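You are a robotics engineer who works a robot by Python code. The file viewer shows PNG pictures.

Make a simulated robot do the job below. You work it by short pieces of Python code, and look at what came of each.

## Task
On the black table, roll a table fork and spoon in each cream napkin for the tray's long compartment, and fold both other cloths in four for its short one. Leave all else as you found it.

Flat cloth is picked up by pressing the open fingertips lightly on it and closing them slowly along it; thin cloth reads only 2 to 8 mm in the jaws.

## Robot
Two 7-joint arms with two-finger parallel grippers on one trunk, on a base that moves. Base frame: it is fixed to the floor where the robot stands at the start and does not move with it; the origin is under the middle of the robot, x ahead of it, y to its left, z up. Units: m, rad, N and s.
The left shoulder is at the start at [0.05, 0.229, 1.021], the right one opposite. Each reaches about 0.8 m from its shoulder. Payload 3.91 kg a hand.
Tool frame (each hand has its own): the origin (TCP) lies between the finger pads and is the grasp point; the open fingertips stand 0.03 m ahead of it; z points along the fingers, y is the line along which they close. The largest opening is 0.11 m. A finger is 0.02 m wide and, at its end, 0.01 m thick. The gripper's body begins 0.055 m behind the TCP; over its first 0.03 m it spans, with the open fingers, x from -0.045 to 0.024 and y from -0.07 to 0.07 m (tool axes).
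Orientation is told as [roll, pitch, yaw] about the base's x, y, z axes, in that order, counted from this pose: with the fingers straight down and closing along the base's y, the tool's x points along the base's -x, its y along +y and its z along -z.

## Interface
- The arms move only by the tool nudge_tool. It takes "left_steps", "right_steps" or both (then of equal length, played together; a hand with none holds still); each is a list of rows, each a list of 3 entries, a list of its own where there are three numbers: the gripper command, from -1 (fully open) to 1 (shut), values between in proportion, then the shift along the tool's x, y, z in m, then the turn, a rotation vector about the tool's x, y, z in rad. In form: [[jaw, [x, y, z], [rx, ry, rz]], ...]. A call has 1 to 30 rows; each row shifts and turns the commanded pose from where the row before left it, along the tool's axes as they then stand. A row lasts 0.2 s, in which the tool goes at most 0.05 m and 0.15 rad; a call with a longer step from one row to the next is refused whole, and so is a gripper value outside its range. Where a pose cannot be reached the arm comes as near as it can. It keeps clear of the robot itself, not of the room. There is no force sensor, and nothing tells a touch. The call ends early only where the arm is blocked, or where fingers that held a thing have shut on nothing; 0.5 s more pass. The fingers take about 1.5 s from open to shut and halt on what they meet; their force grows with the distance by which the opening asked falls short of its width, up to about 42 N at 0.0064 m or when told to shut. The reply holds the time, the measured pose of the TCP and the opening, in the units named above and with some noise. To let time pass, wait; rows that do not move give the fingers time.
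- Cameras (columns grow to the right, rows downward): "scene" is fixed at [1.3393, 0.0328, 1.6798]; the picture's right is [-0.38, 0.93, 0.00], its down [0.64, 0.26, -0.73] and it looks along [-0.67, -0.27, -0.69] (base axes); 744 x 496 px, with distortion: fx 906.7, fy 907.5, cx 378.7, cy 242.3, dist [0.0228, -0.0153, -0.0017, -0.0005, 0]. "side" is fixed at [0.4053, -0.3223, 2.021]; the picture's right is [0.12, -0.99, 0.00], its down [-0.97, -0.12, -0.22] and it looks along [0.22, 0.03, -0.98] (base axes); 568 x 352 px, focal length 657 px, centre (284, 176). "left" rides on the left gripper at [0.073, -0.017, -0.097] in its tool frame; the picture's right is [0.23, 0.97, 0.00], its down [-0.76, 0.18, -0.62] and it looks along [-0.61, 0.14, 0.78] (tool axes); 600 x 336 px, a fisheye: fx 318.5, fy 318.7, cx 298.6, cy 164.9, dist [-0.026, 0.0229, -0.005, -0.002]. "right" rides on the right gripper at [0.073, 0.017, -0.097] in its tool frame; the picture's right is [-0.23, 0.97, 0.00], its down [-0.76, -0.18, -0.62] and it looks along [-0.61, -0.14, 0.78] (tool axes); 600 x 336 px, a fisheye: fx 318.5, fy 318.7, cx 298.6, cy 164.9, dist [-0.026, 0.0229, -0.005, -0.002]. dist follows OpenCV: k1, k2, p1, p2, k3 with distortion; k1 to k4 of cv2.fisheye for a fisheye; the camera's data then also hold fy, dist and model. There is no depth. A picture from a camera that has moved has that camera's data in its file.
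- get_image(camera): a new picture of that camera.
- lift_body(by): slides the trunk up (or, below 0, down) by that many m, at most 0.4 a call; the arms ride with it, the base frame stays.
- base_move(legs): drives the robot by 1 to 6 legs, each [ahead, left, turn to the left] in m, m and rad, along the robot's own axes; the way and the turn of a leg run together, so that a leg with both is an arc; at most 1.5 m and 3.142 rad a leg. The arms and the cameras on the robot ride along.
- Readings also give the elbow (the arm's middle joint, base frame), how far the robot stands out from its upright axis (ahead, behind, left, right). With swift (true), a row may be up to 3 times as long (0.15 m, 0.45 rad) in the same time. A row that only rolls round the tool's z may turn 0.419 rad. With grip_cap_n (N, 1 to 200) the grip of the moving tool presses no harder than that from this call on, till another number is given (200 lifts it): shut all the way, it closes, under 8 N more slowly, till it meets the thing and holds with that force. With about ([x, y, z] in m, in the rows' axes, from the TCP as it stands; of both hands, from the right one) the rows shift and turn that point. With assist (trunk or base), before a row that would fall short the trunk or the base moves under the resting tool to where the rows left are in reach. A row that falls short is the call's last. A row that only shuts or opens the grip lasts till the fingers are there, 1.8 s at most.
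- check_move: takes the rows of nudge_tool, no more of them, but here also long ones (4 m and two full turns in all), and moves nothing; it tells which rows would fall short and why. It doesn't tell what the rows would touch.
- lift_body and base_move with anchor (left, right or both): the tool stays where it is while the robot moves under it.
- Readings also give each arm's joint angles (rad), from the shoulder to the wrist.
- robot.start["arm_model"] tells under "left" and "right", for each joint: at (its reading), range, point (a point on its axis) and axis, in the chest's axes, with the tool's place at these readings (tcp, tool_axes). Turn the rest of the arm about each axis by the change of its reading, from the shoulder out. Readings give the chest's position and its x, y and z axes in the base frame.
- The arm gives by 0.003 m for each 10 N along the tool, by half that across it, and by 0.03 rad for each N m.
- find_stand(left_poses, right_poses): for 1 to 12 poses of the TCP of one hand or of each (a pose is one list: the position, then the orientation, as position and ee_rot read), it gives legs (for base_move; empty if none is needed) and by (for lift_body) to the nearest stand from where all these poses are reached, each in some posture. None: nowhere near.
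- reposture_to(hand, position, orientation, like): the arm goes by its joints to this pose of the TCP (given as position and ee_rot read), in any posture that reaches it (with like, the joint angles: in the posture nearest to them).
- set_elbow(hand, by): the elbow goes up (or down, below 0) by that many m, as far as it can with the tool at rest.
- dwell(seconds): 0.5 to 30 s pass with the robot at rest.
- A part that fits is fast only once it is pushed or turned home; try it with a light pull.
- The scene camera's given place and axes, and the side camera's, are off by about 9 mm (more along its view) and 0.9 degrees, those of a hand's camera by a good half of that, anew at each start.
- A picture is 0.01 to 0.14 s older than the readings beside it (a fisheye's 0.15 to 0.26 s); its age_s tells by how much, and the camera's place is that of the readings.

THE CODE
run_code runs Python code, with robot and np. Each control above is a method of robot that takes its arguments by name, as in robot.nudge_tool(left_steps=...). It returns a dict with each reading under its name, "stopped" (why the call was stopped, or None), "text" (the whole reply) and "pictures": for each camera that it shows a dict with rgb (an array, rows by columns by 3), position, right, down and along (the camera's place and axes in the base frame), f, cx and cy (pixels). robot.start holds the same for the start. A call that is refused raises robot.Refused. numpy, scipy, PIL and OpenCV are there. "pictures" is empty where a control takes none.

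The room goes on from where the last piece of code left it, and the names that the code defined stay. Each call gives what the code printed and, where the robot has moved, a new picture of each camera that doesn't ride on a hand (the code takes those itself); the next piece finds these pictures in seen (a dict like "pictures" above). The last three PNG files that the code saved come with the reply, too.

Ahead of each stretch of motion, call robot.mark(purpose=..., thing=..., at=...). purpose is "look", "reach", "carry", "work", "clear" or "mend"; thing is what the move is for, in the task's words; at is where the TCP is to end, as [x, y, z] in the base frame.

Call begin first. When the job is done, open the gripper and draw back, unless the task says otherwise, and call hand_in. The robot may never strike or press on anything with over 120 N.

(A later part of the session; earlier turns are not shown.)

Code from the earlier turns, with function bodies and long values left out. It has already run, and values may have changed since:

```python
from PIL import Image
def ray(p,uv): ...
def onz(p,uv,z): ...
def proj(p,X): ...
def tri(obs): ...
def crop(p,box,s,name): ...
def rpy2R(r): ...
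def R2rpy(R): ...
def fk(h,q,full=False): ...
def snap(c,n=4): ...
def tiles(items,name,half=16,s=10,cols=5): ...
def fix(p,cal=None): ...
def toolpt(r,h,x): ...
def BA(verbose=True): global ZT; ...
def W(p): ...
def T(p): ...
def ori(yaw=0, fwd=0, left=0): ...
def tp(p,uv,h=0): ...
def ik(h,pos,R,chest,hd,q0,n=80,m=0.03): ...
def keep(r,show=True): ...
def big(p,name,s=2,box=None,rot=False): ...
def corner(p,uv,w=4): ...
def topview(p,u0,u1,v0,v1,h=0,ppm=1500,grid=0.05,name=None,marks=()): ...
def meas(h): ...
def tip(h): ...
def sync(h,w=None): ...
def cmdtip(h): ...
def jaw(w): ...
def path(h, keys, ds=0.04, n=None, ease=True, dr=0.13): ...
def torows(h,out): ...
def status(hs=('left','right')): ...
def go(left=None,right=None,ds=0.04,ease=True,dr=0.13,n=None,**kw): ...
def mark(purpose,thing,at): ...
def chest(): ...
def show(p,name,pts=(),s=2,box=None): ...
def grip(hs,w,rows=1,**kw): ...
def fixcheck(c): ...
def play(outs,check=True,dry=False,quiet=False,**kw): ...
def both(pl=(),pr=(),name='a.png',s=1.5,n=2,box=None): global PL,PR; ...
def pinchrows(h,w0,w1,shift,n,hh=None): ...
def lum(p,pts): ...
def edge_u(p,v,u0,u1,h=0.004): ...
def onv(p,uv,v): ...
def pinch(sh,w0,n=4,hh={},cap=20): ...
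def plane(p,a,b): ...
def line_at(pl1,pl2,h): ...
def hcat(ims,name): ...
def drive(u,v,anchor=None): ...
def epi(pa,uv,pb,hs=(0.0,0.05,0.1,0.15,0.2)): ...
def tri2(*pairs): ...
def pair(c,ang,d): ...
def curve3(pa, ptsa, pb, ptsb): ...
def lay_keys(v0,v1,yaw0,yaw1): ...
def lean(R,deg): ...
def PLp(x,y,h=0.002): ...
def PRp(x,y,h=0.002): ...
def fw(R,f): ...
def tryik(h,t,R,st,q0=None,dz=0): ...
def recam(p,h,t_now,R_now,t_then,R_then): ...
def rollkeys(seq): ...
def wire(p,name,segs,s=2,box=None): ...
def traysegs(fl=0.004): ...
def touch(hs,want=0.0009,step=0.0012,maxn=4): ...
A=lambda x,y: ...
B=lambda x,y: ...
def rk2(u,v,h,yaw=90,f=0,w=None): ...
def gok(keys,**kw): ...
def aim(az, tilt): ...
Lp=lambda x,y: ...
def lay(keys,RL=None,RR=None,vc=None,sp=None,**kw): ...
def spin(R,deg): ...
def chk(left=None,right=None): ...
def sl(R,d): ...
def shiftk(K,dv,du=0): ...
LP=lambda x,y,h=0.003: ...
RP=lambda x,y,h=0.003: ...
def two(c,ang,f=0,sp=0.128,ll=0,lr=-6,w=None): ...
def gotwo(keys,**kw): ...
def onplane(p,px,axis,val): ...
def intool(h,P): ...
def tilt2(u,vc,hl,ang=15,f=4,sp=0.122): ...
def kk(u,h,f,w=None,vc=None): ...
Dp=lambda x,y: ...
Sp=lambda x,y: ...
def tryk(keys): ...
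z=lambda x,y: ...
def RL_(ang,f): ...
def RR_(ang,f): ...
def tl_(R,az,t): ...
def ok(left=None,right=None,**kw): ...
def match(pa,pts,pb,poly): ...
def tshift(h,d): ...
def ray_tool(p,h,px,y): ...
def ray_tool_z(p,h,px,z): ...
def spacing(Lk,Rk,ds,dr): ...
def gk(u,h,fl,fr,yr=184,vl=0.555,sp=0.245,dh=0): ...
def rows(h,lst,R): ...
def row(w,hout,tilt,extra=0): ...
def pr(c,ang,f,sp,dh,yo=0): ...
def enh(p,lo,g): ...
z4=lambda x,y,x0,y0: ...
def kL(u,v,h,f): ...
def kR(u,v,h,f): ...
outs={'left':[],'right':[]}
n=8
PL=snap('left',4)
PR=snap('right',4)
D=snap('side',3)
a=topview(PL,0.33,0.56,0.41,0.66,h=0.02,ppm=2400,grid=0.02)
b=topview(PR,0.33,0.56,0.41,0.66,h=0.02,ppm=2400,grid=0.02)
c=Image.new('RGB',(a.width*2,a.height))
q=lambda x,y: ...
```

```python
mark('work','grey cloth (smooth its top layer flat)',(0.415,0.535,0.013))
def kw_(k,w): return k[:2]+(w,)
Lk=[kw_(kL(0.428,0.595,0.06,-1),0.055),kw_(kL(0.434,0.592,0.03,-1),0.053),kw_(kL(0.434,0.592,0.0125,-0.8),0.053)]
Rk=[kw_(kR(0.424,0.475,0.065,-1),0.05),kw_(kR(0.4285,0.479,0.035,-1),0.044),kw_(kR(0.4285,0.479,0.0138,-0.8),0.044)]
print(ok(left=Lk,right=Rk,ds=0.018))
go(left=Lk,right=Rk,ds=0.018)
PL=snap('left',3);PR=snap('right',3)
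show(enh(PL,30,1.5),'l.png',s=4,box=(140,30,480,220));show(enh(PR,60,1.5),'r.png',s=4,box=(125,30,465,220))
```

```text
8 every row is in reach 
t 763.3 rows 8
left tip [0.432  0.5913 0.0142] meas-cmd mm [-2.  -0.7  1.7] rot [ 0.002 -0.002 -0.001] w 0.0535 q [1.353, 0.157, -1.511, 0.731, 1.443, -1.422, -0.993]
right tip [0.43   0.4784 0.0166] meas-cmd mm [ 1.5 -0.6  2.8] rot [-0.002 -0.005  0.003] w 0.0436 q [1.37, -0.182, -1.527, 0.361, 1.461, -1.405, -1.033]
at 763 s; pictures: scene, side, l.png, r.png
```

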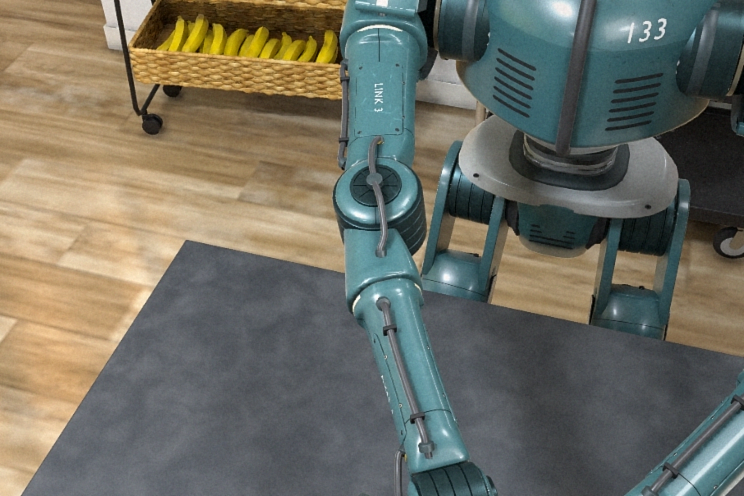

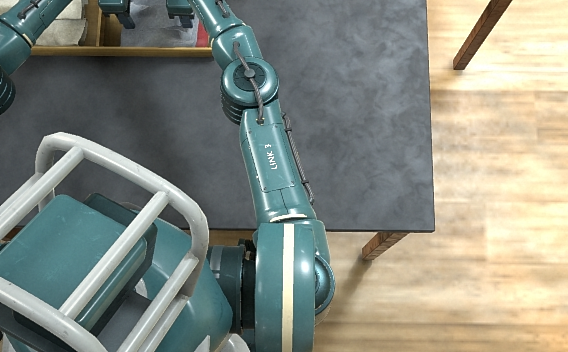

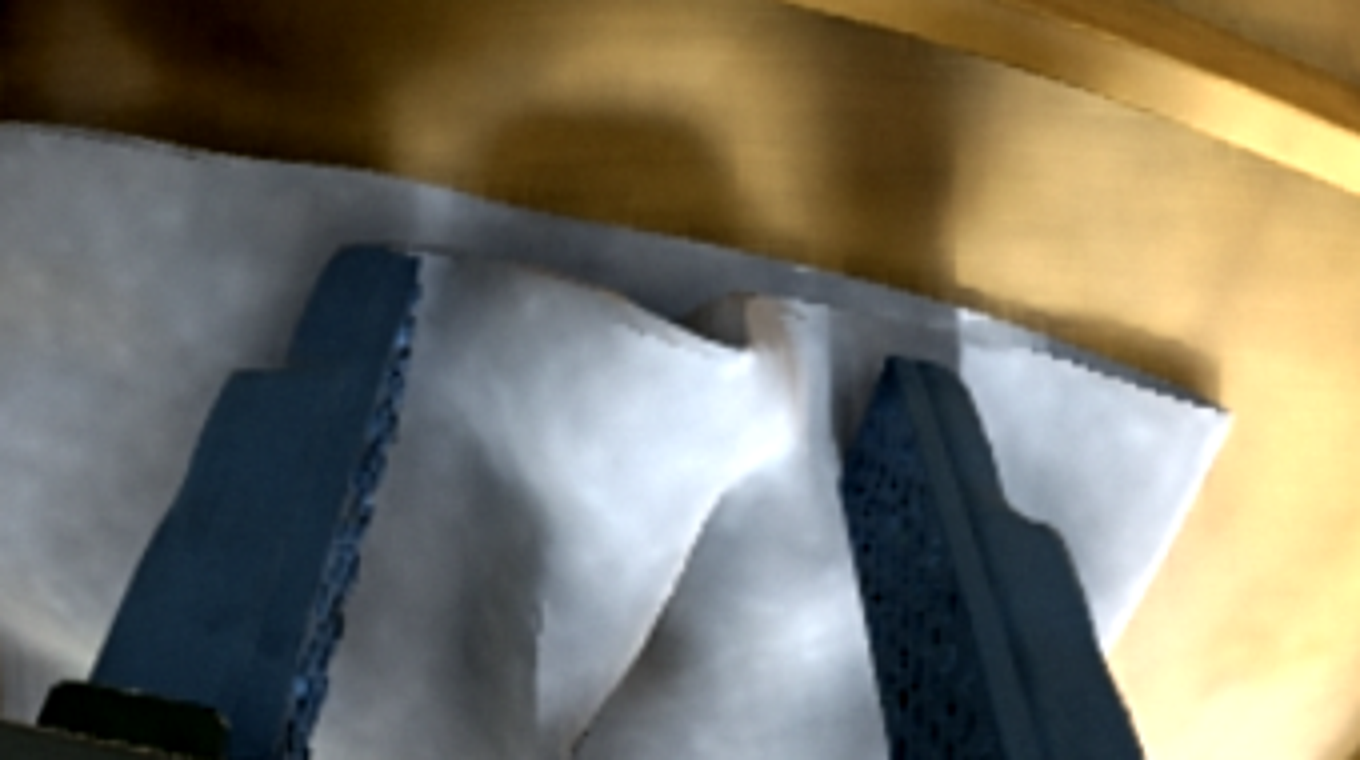

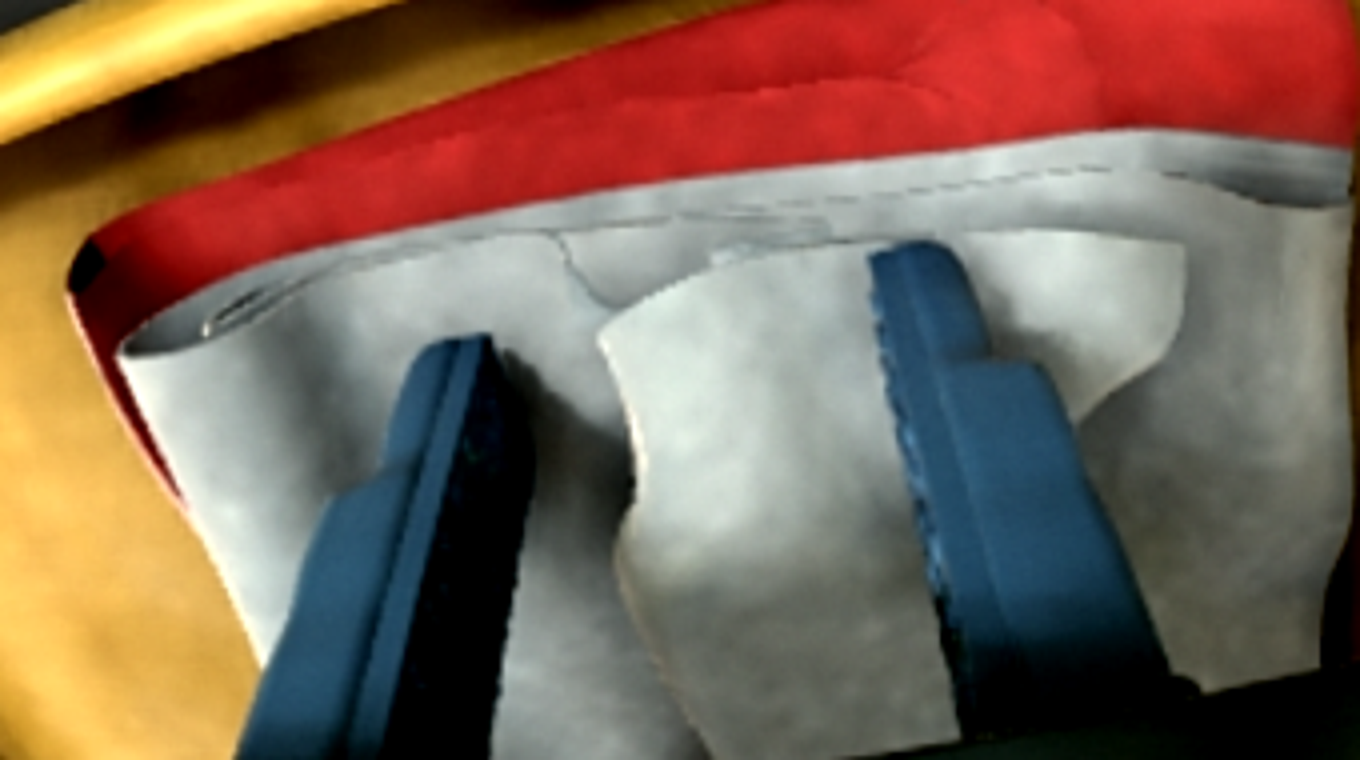

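```python
outs={'left':[],'right':[]};n=8
for i in range(1,n+1):
    a=i/n
    p,R,_=kL(0.434-0.015*a,0.592,0.0122,-0.6);outs['left'].append((W(np.array(p))-0.03*R[:,2],R,0.053+0.030*a))
    p,R,_=kR(0.4285-0.018*a,0.479,0.0142,-0.6);outs['right'].append((W(np.array(p))-0.03*R[:,2],R,0.044+0.036*a))
play(outs)
PL=snap('left',3);PR=snap('right',3)
show(enh(PL,30,1.5),'l.png',s=3.5,box=(110,30,500,220));show(enh(PR,60,1.5),'r.png',s=3.5,box=(95,30,485,220))
```

```text
t 765.2 rows 8
left tip [0.4175 0.5916 0.0136] meas-cmd mm [-1.5 -0.4  1.4] rot [-0.    -0.003  0.   ] w 0.0825 q [1.358, 0.229, -1.546, 0.887, 1.457, -1.405, -0.908]
right tip [0.4139 0.4785 0.0161] meas-cmd mm [ 3.4 -0.5  1.9] rot [-0.004 -0.012  0.002] w 0.0799 q [1.36, -0.049, -1.539, 0.654, 1.433, -1.408, -0.867]
at 765 s; pictures: scene, side, l.png, r.png
```

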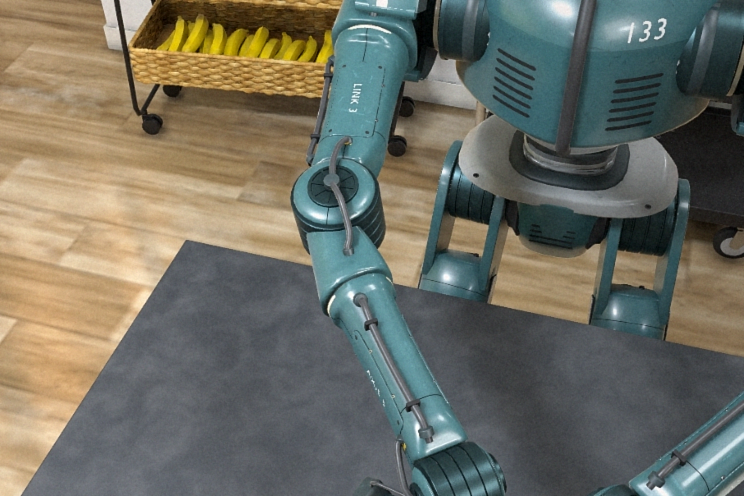

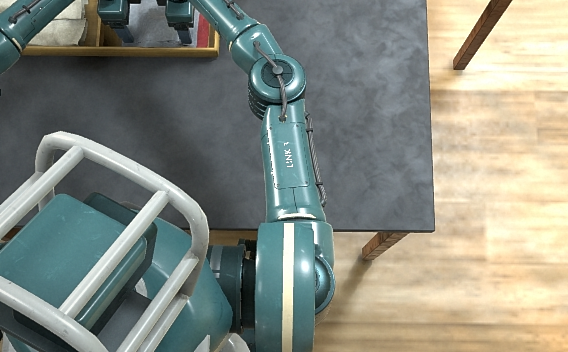

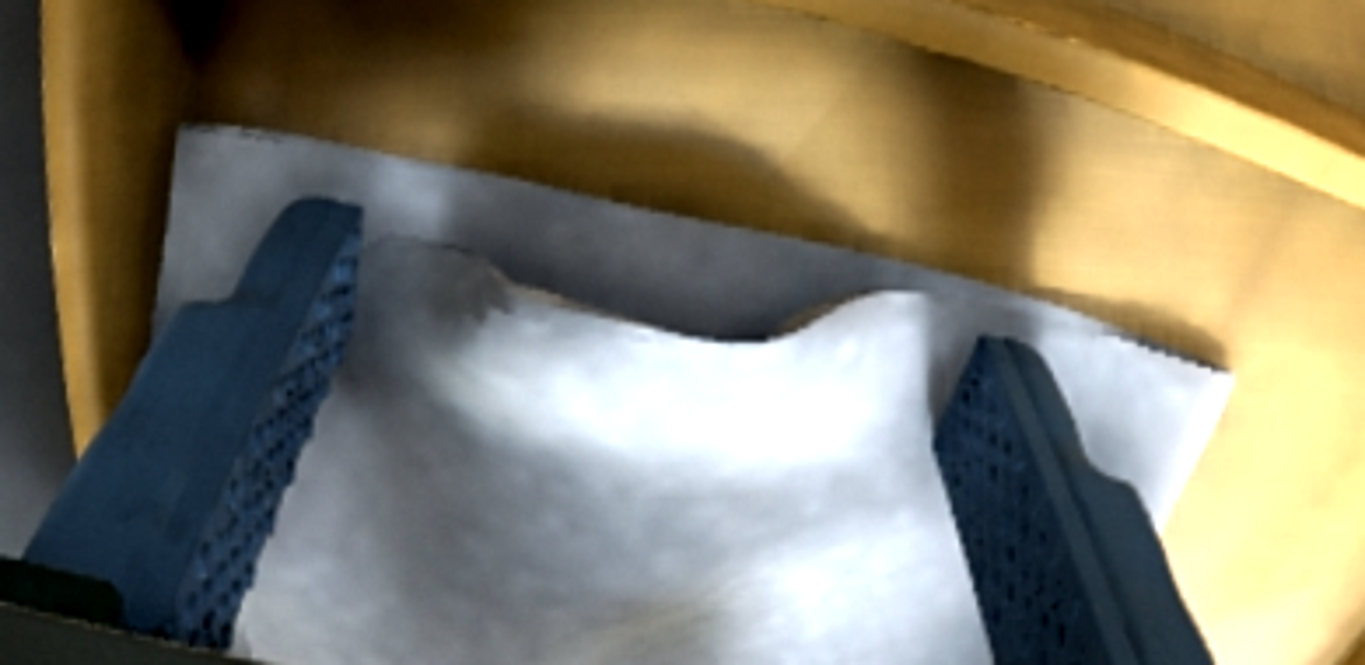

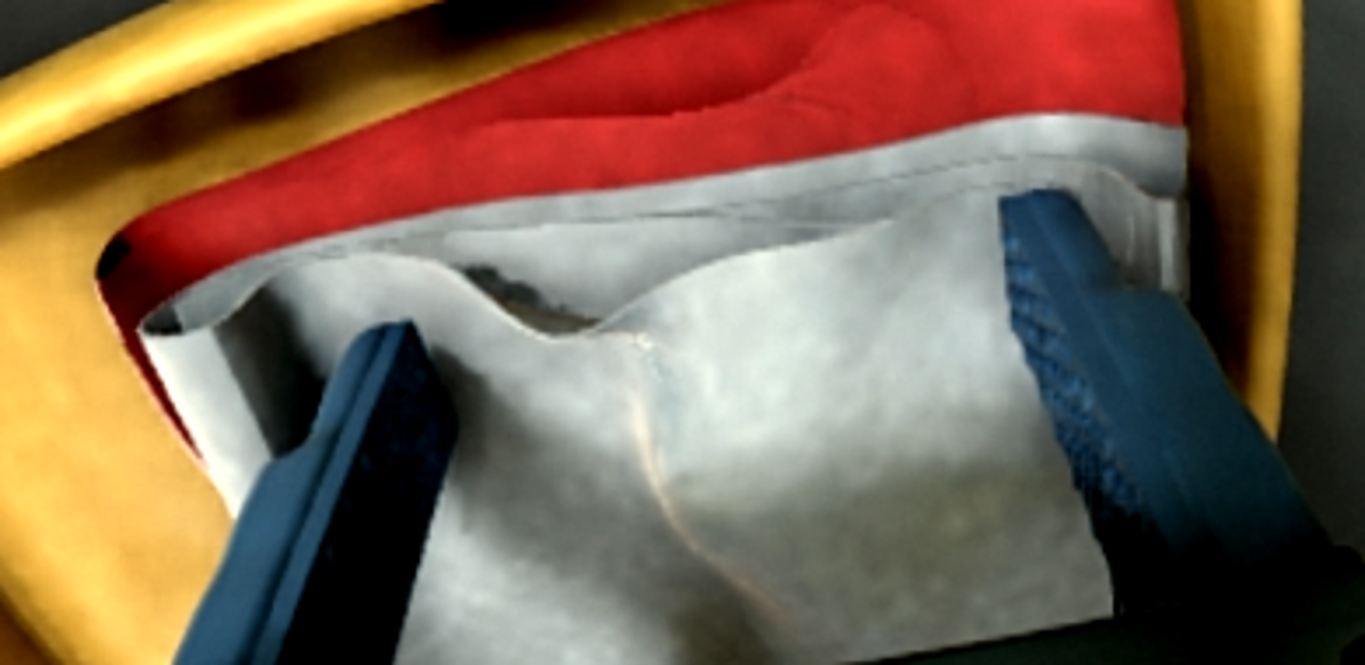

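```python
mark('clear','grey cloth',(0.40,0.537,0.13))
go(left=[kw_(kL(0.42,0.592,0.05,0),0.083),kw_(kL(0.41,0.612,0.13,5),0.09)],right=[kw_(kR(0.412,0.479,0.05,0),0.08),kw_(kR(0.405,0.46,0.13,6),0.09)],ds=0.026)
PL=snap('left',4);PR=snap('right',4)
show(enh(PL,20,1.3),'l.png',s=4.5,box=(180,0,440,210));show(enh(PR,40,1.3),'r.png',s=4.5,box=(180,0,440,210))
a=topview(PL,0.33,0.56,0.41,0.66,h=0.02,ppm=2400,grid=0.02);b=topview(PR,0.33,0.56,0.41,0.66,h=0.02,ppm=2400,grid=0.02)
c=Image.new('RGB',(a.width*2,a.height));c.paste(a,(0,0));c.paste(b,(a.width,0));c.save('t.png')
```

```text
t 767.0 rows 6
left tip [0.4087 0.6127 0.1313] meas-cmd mm [-1.3  0.7  1.3] rot [ 0.002  0.001 -0.001] w 0.0898 q [1.541, 0.41, -1.504, 1.215, 1.487, -1.529, -0.77]
right tip [0.4064 0.4586 0.1302] meas-cmd mm [ 1.4 -1.4  0.2] rot [-0.005 -0.003  0.001] w 0.0901 q [1.557, 0.164, -1.536, 1.079, 1.477, -1.503, -0.663]
at 767 s; pictures: scene, side, l.png, r.png, t.png
```

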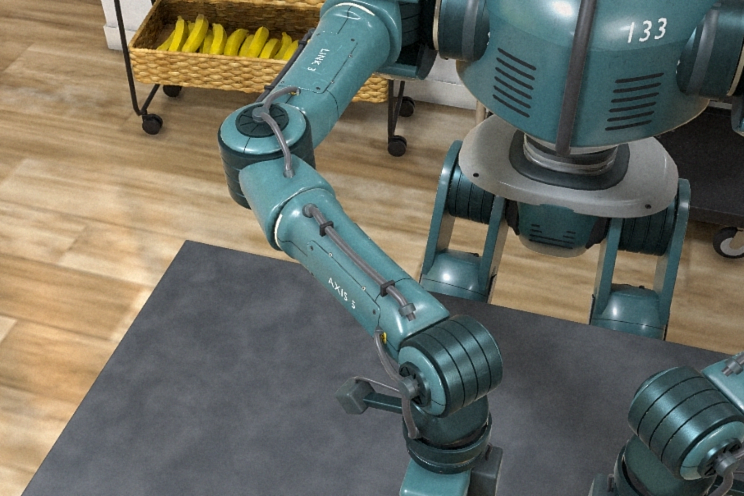

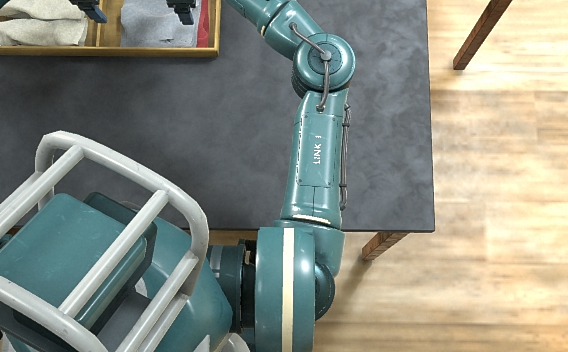

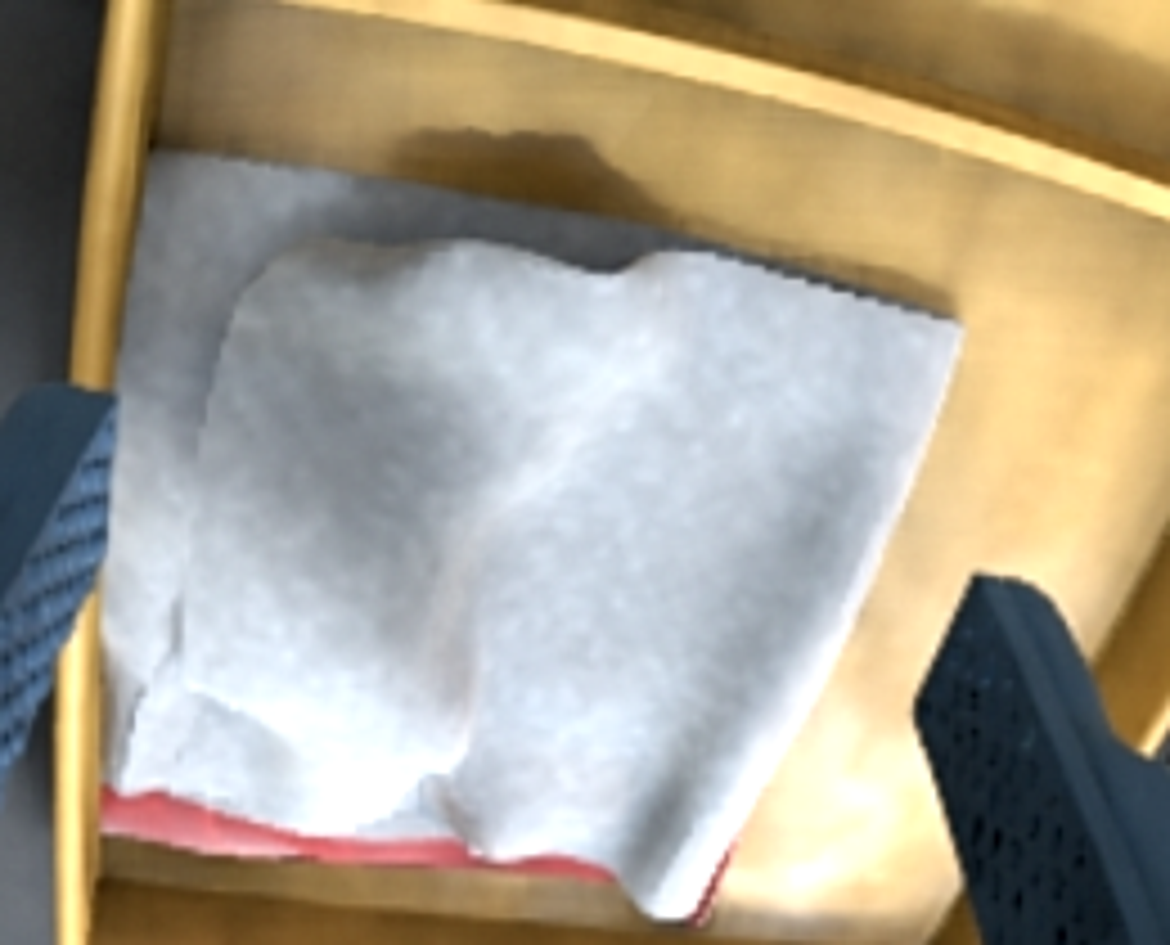

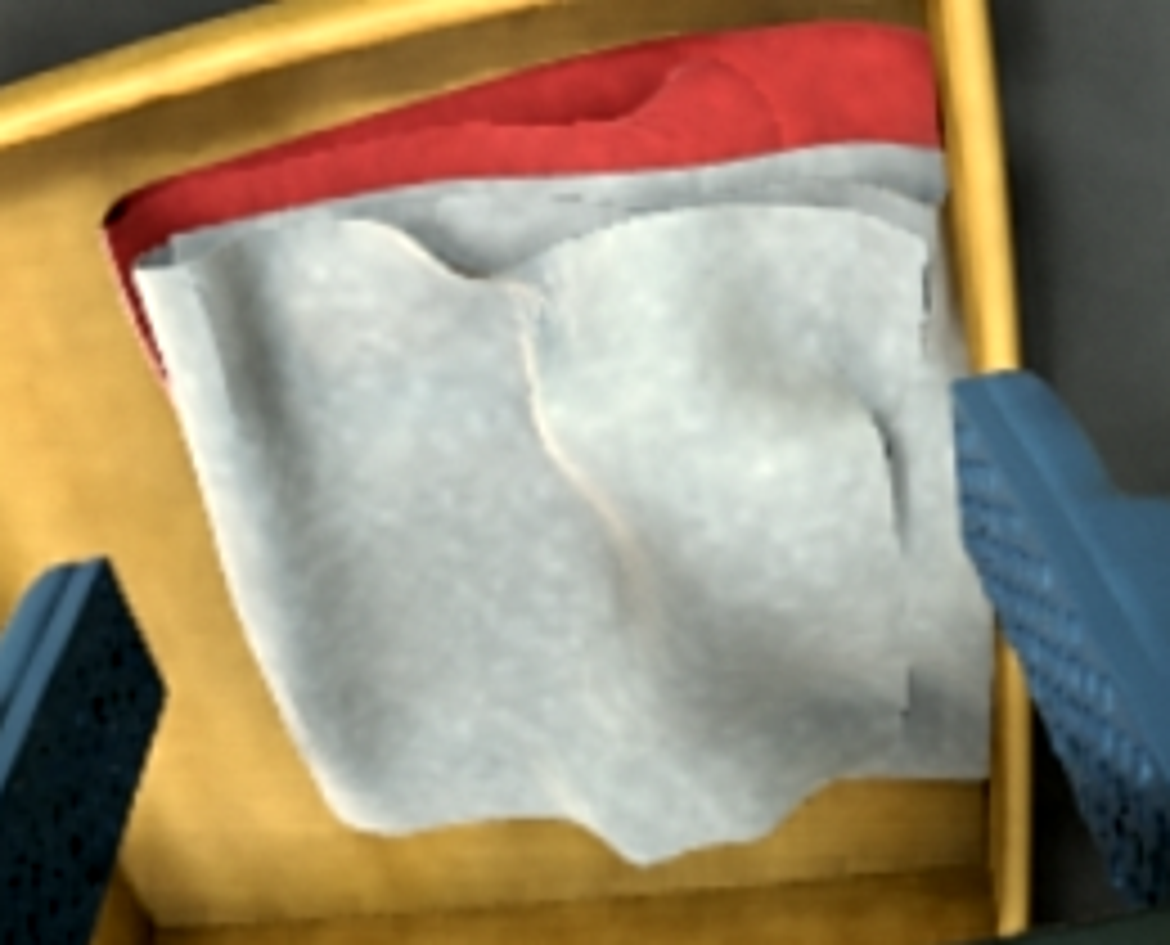

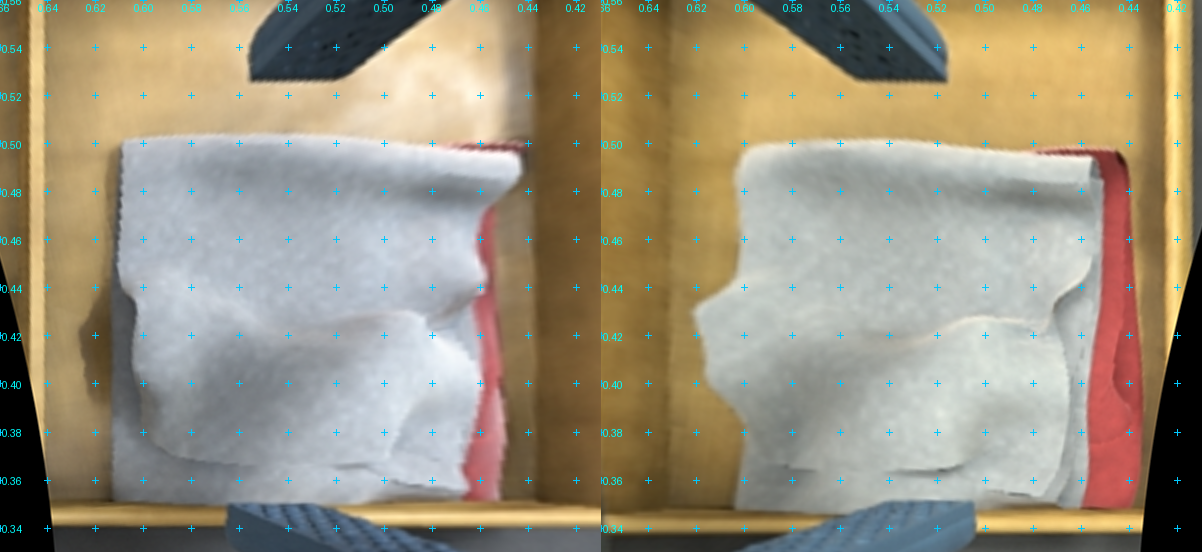

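```python
mark('clear','tray',(0.19,0.5,0.22))
Lk=[((0.33,0.67,0.20),fw(ori(-70),12),0.11),((0.19,0.72,0.22),fw(ori(-40),18),0.11)]
Rk=[((0.33,0.39,0.20),fw(ori(80),12),0.11),((0.19,0.28,0.22),fw(ori(55),18),0.11)]
print(ok(left=Lk,right=Rk,ds=0.04))
go(left=Lk,right=Rk,ds=0.04)
keep(robot.dwell(seconds=1.0),False)
both(name='b.png',n=4,s=2)
D=snap('side',5);show(D,'d.png',s=5,box=(0,0,240,75))
a=topview(PL,0.32,0.60,0.40,1.0,h=0.02,ppm=2000,grid=0.05);a.save('t.png')
```

```text
9 every row is in reach 
t 769.2 rows 9
left tip [0.1882 0.7202 0.2209] meas-cmd mm [-1.8  0.2  0.9] rot [ 0.    -0.    -0.004] w 0.1096 q [1.669, 1.166, -1.314, 2.396, 1.557, -1.67, 0.52]
right tip [0.1918 0.2788 0.2204] meas-cmd mm [ 1.8 -1.2  0.4] rot [-0.002 -0.006 -0.001] w 0.1099 q [1.707, 1.07, -1.363, 2.382, 1.543, -1.665, 0.339]
at 770 s; pictures: scene, side, b.png, d.png, t.png
```

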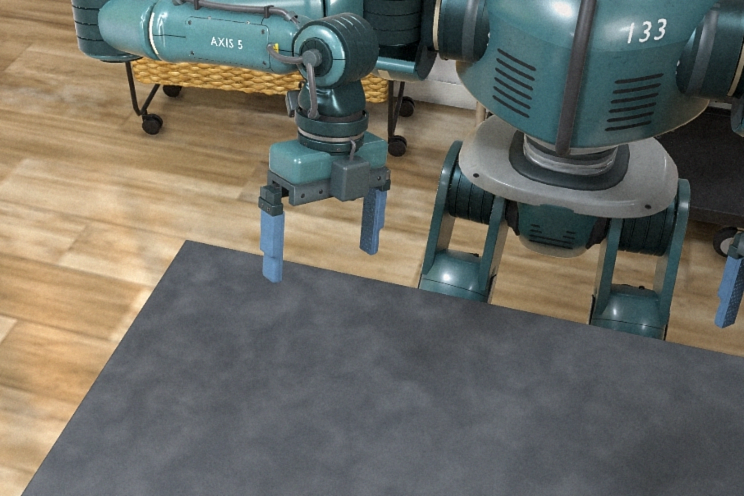

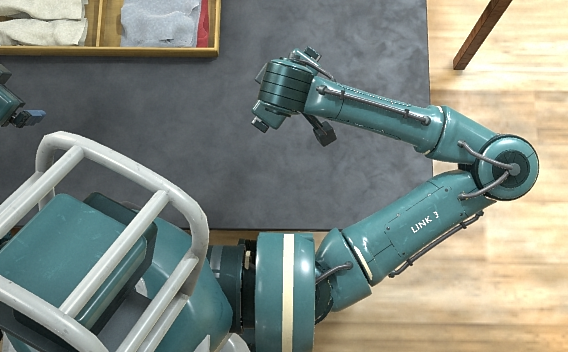

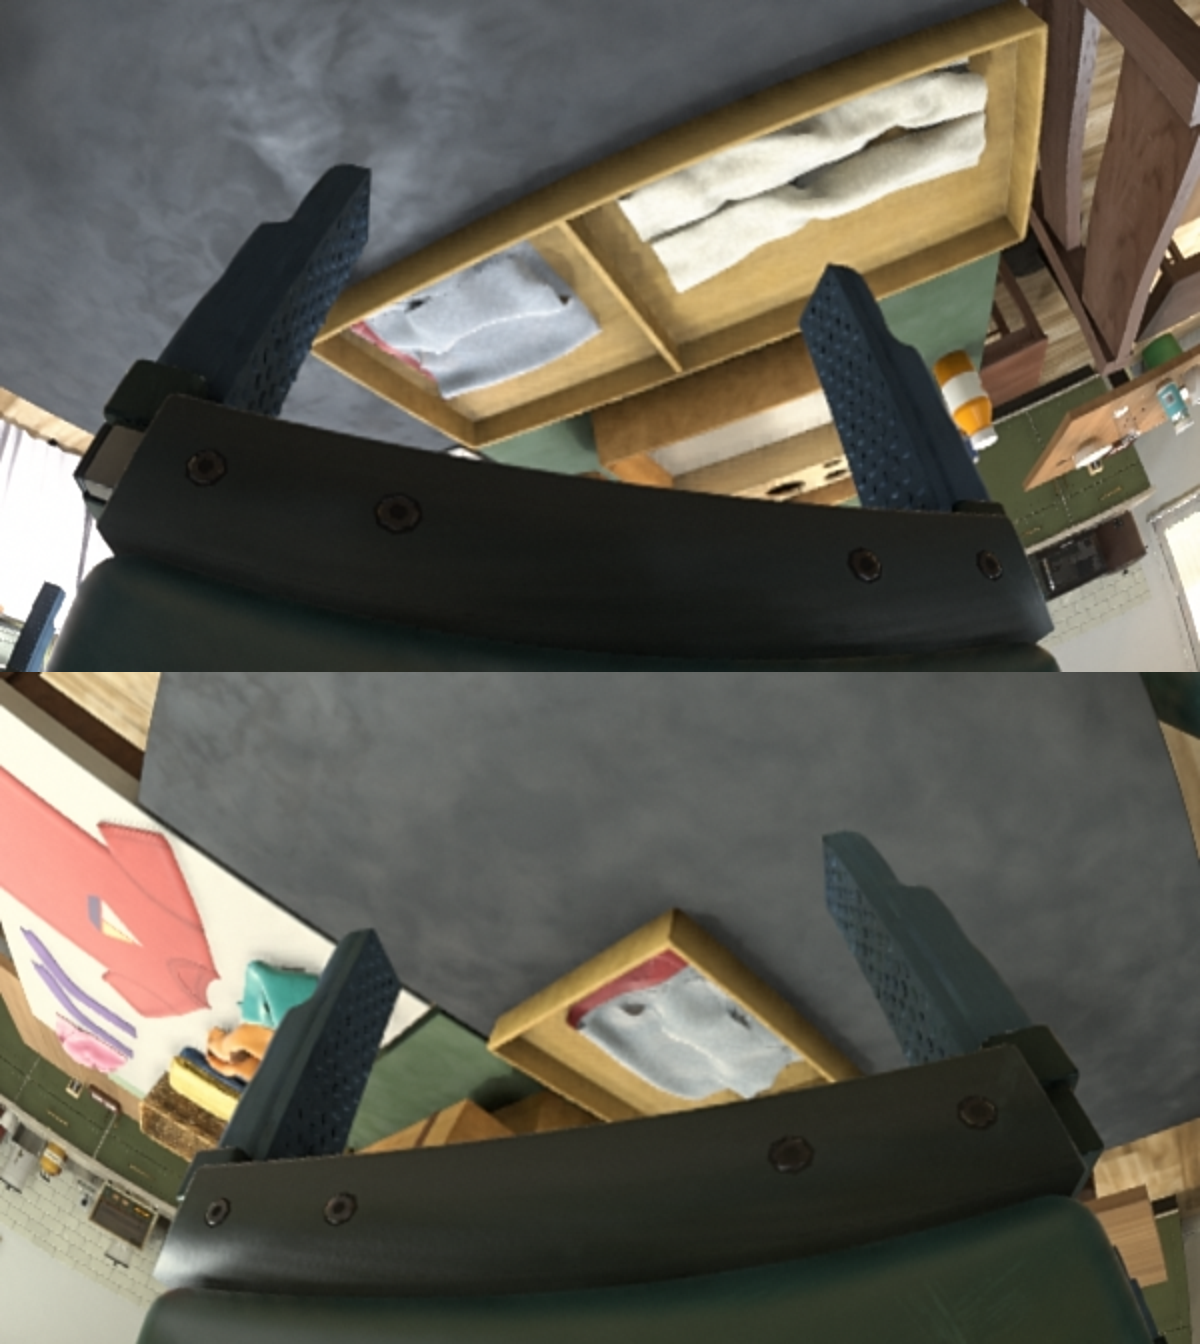

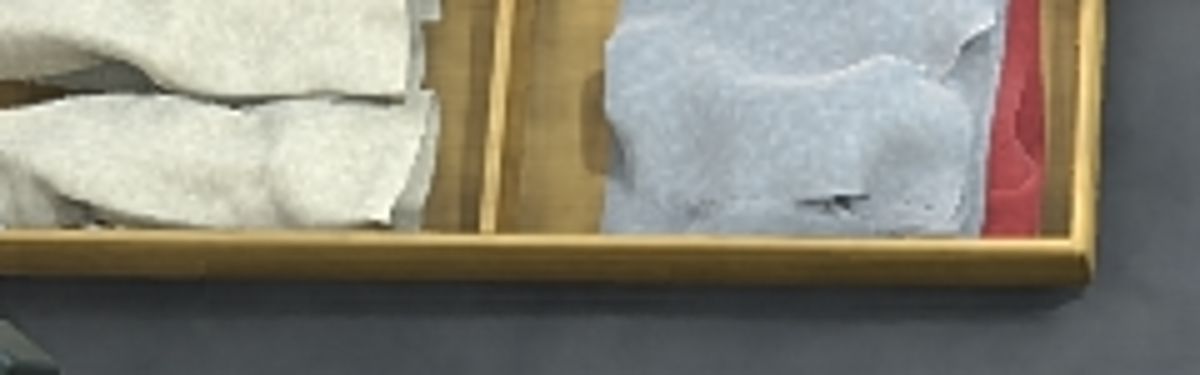

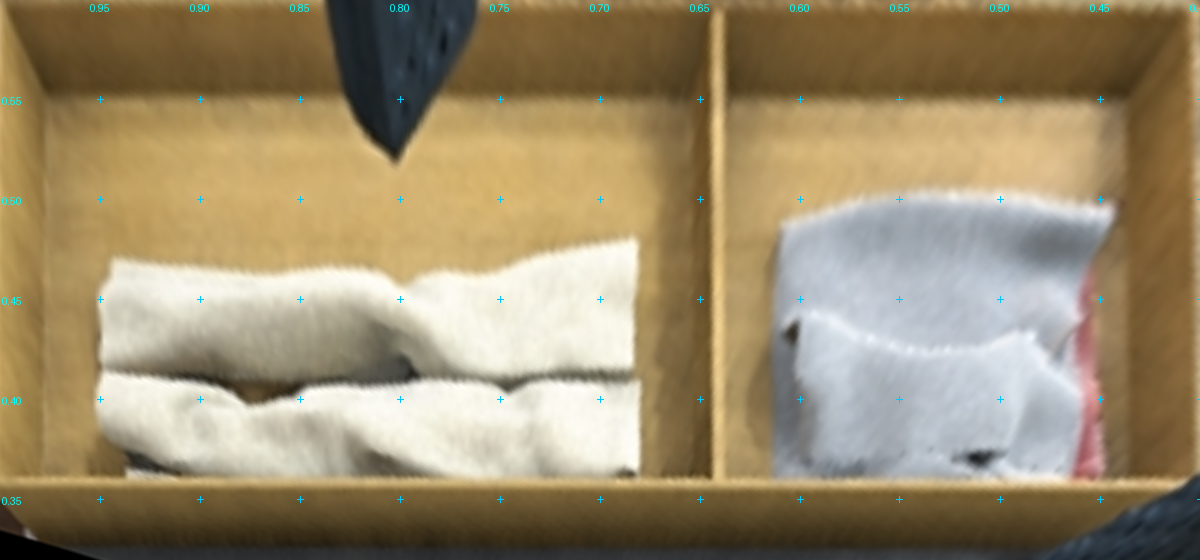

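Request:
hand_in()

```text
Handed in.
```

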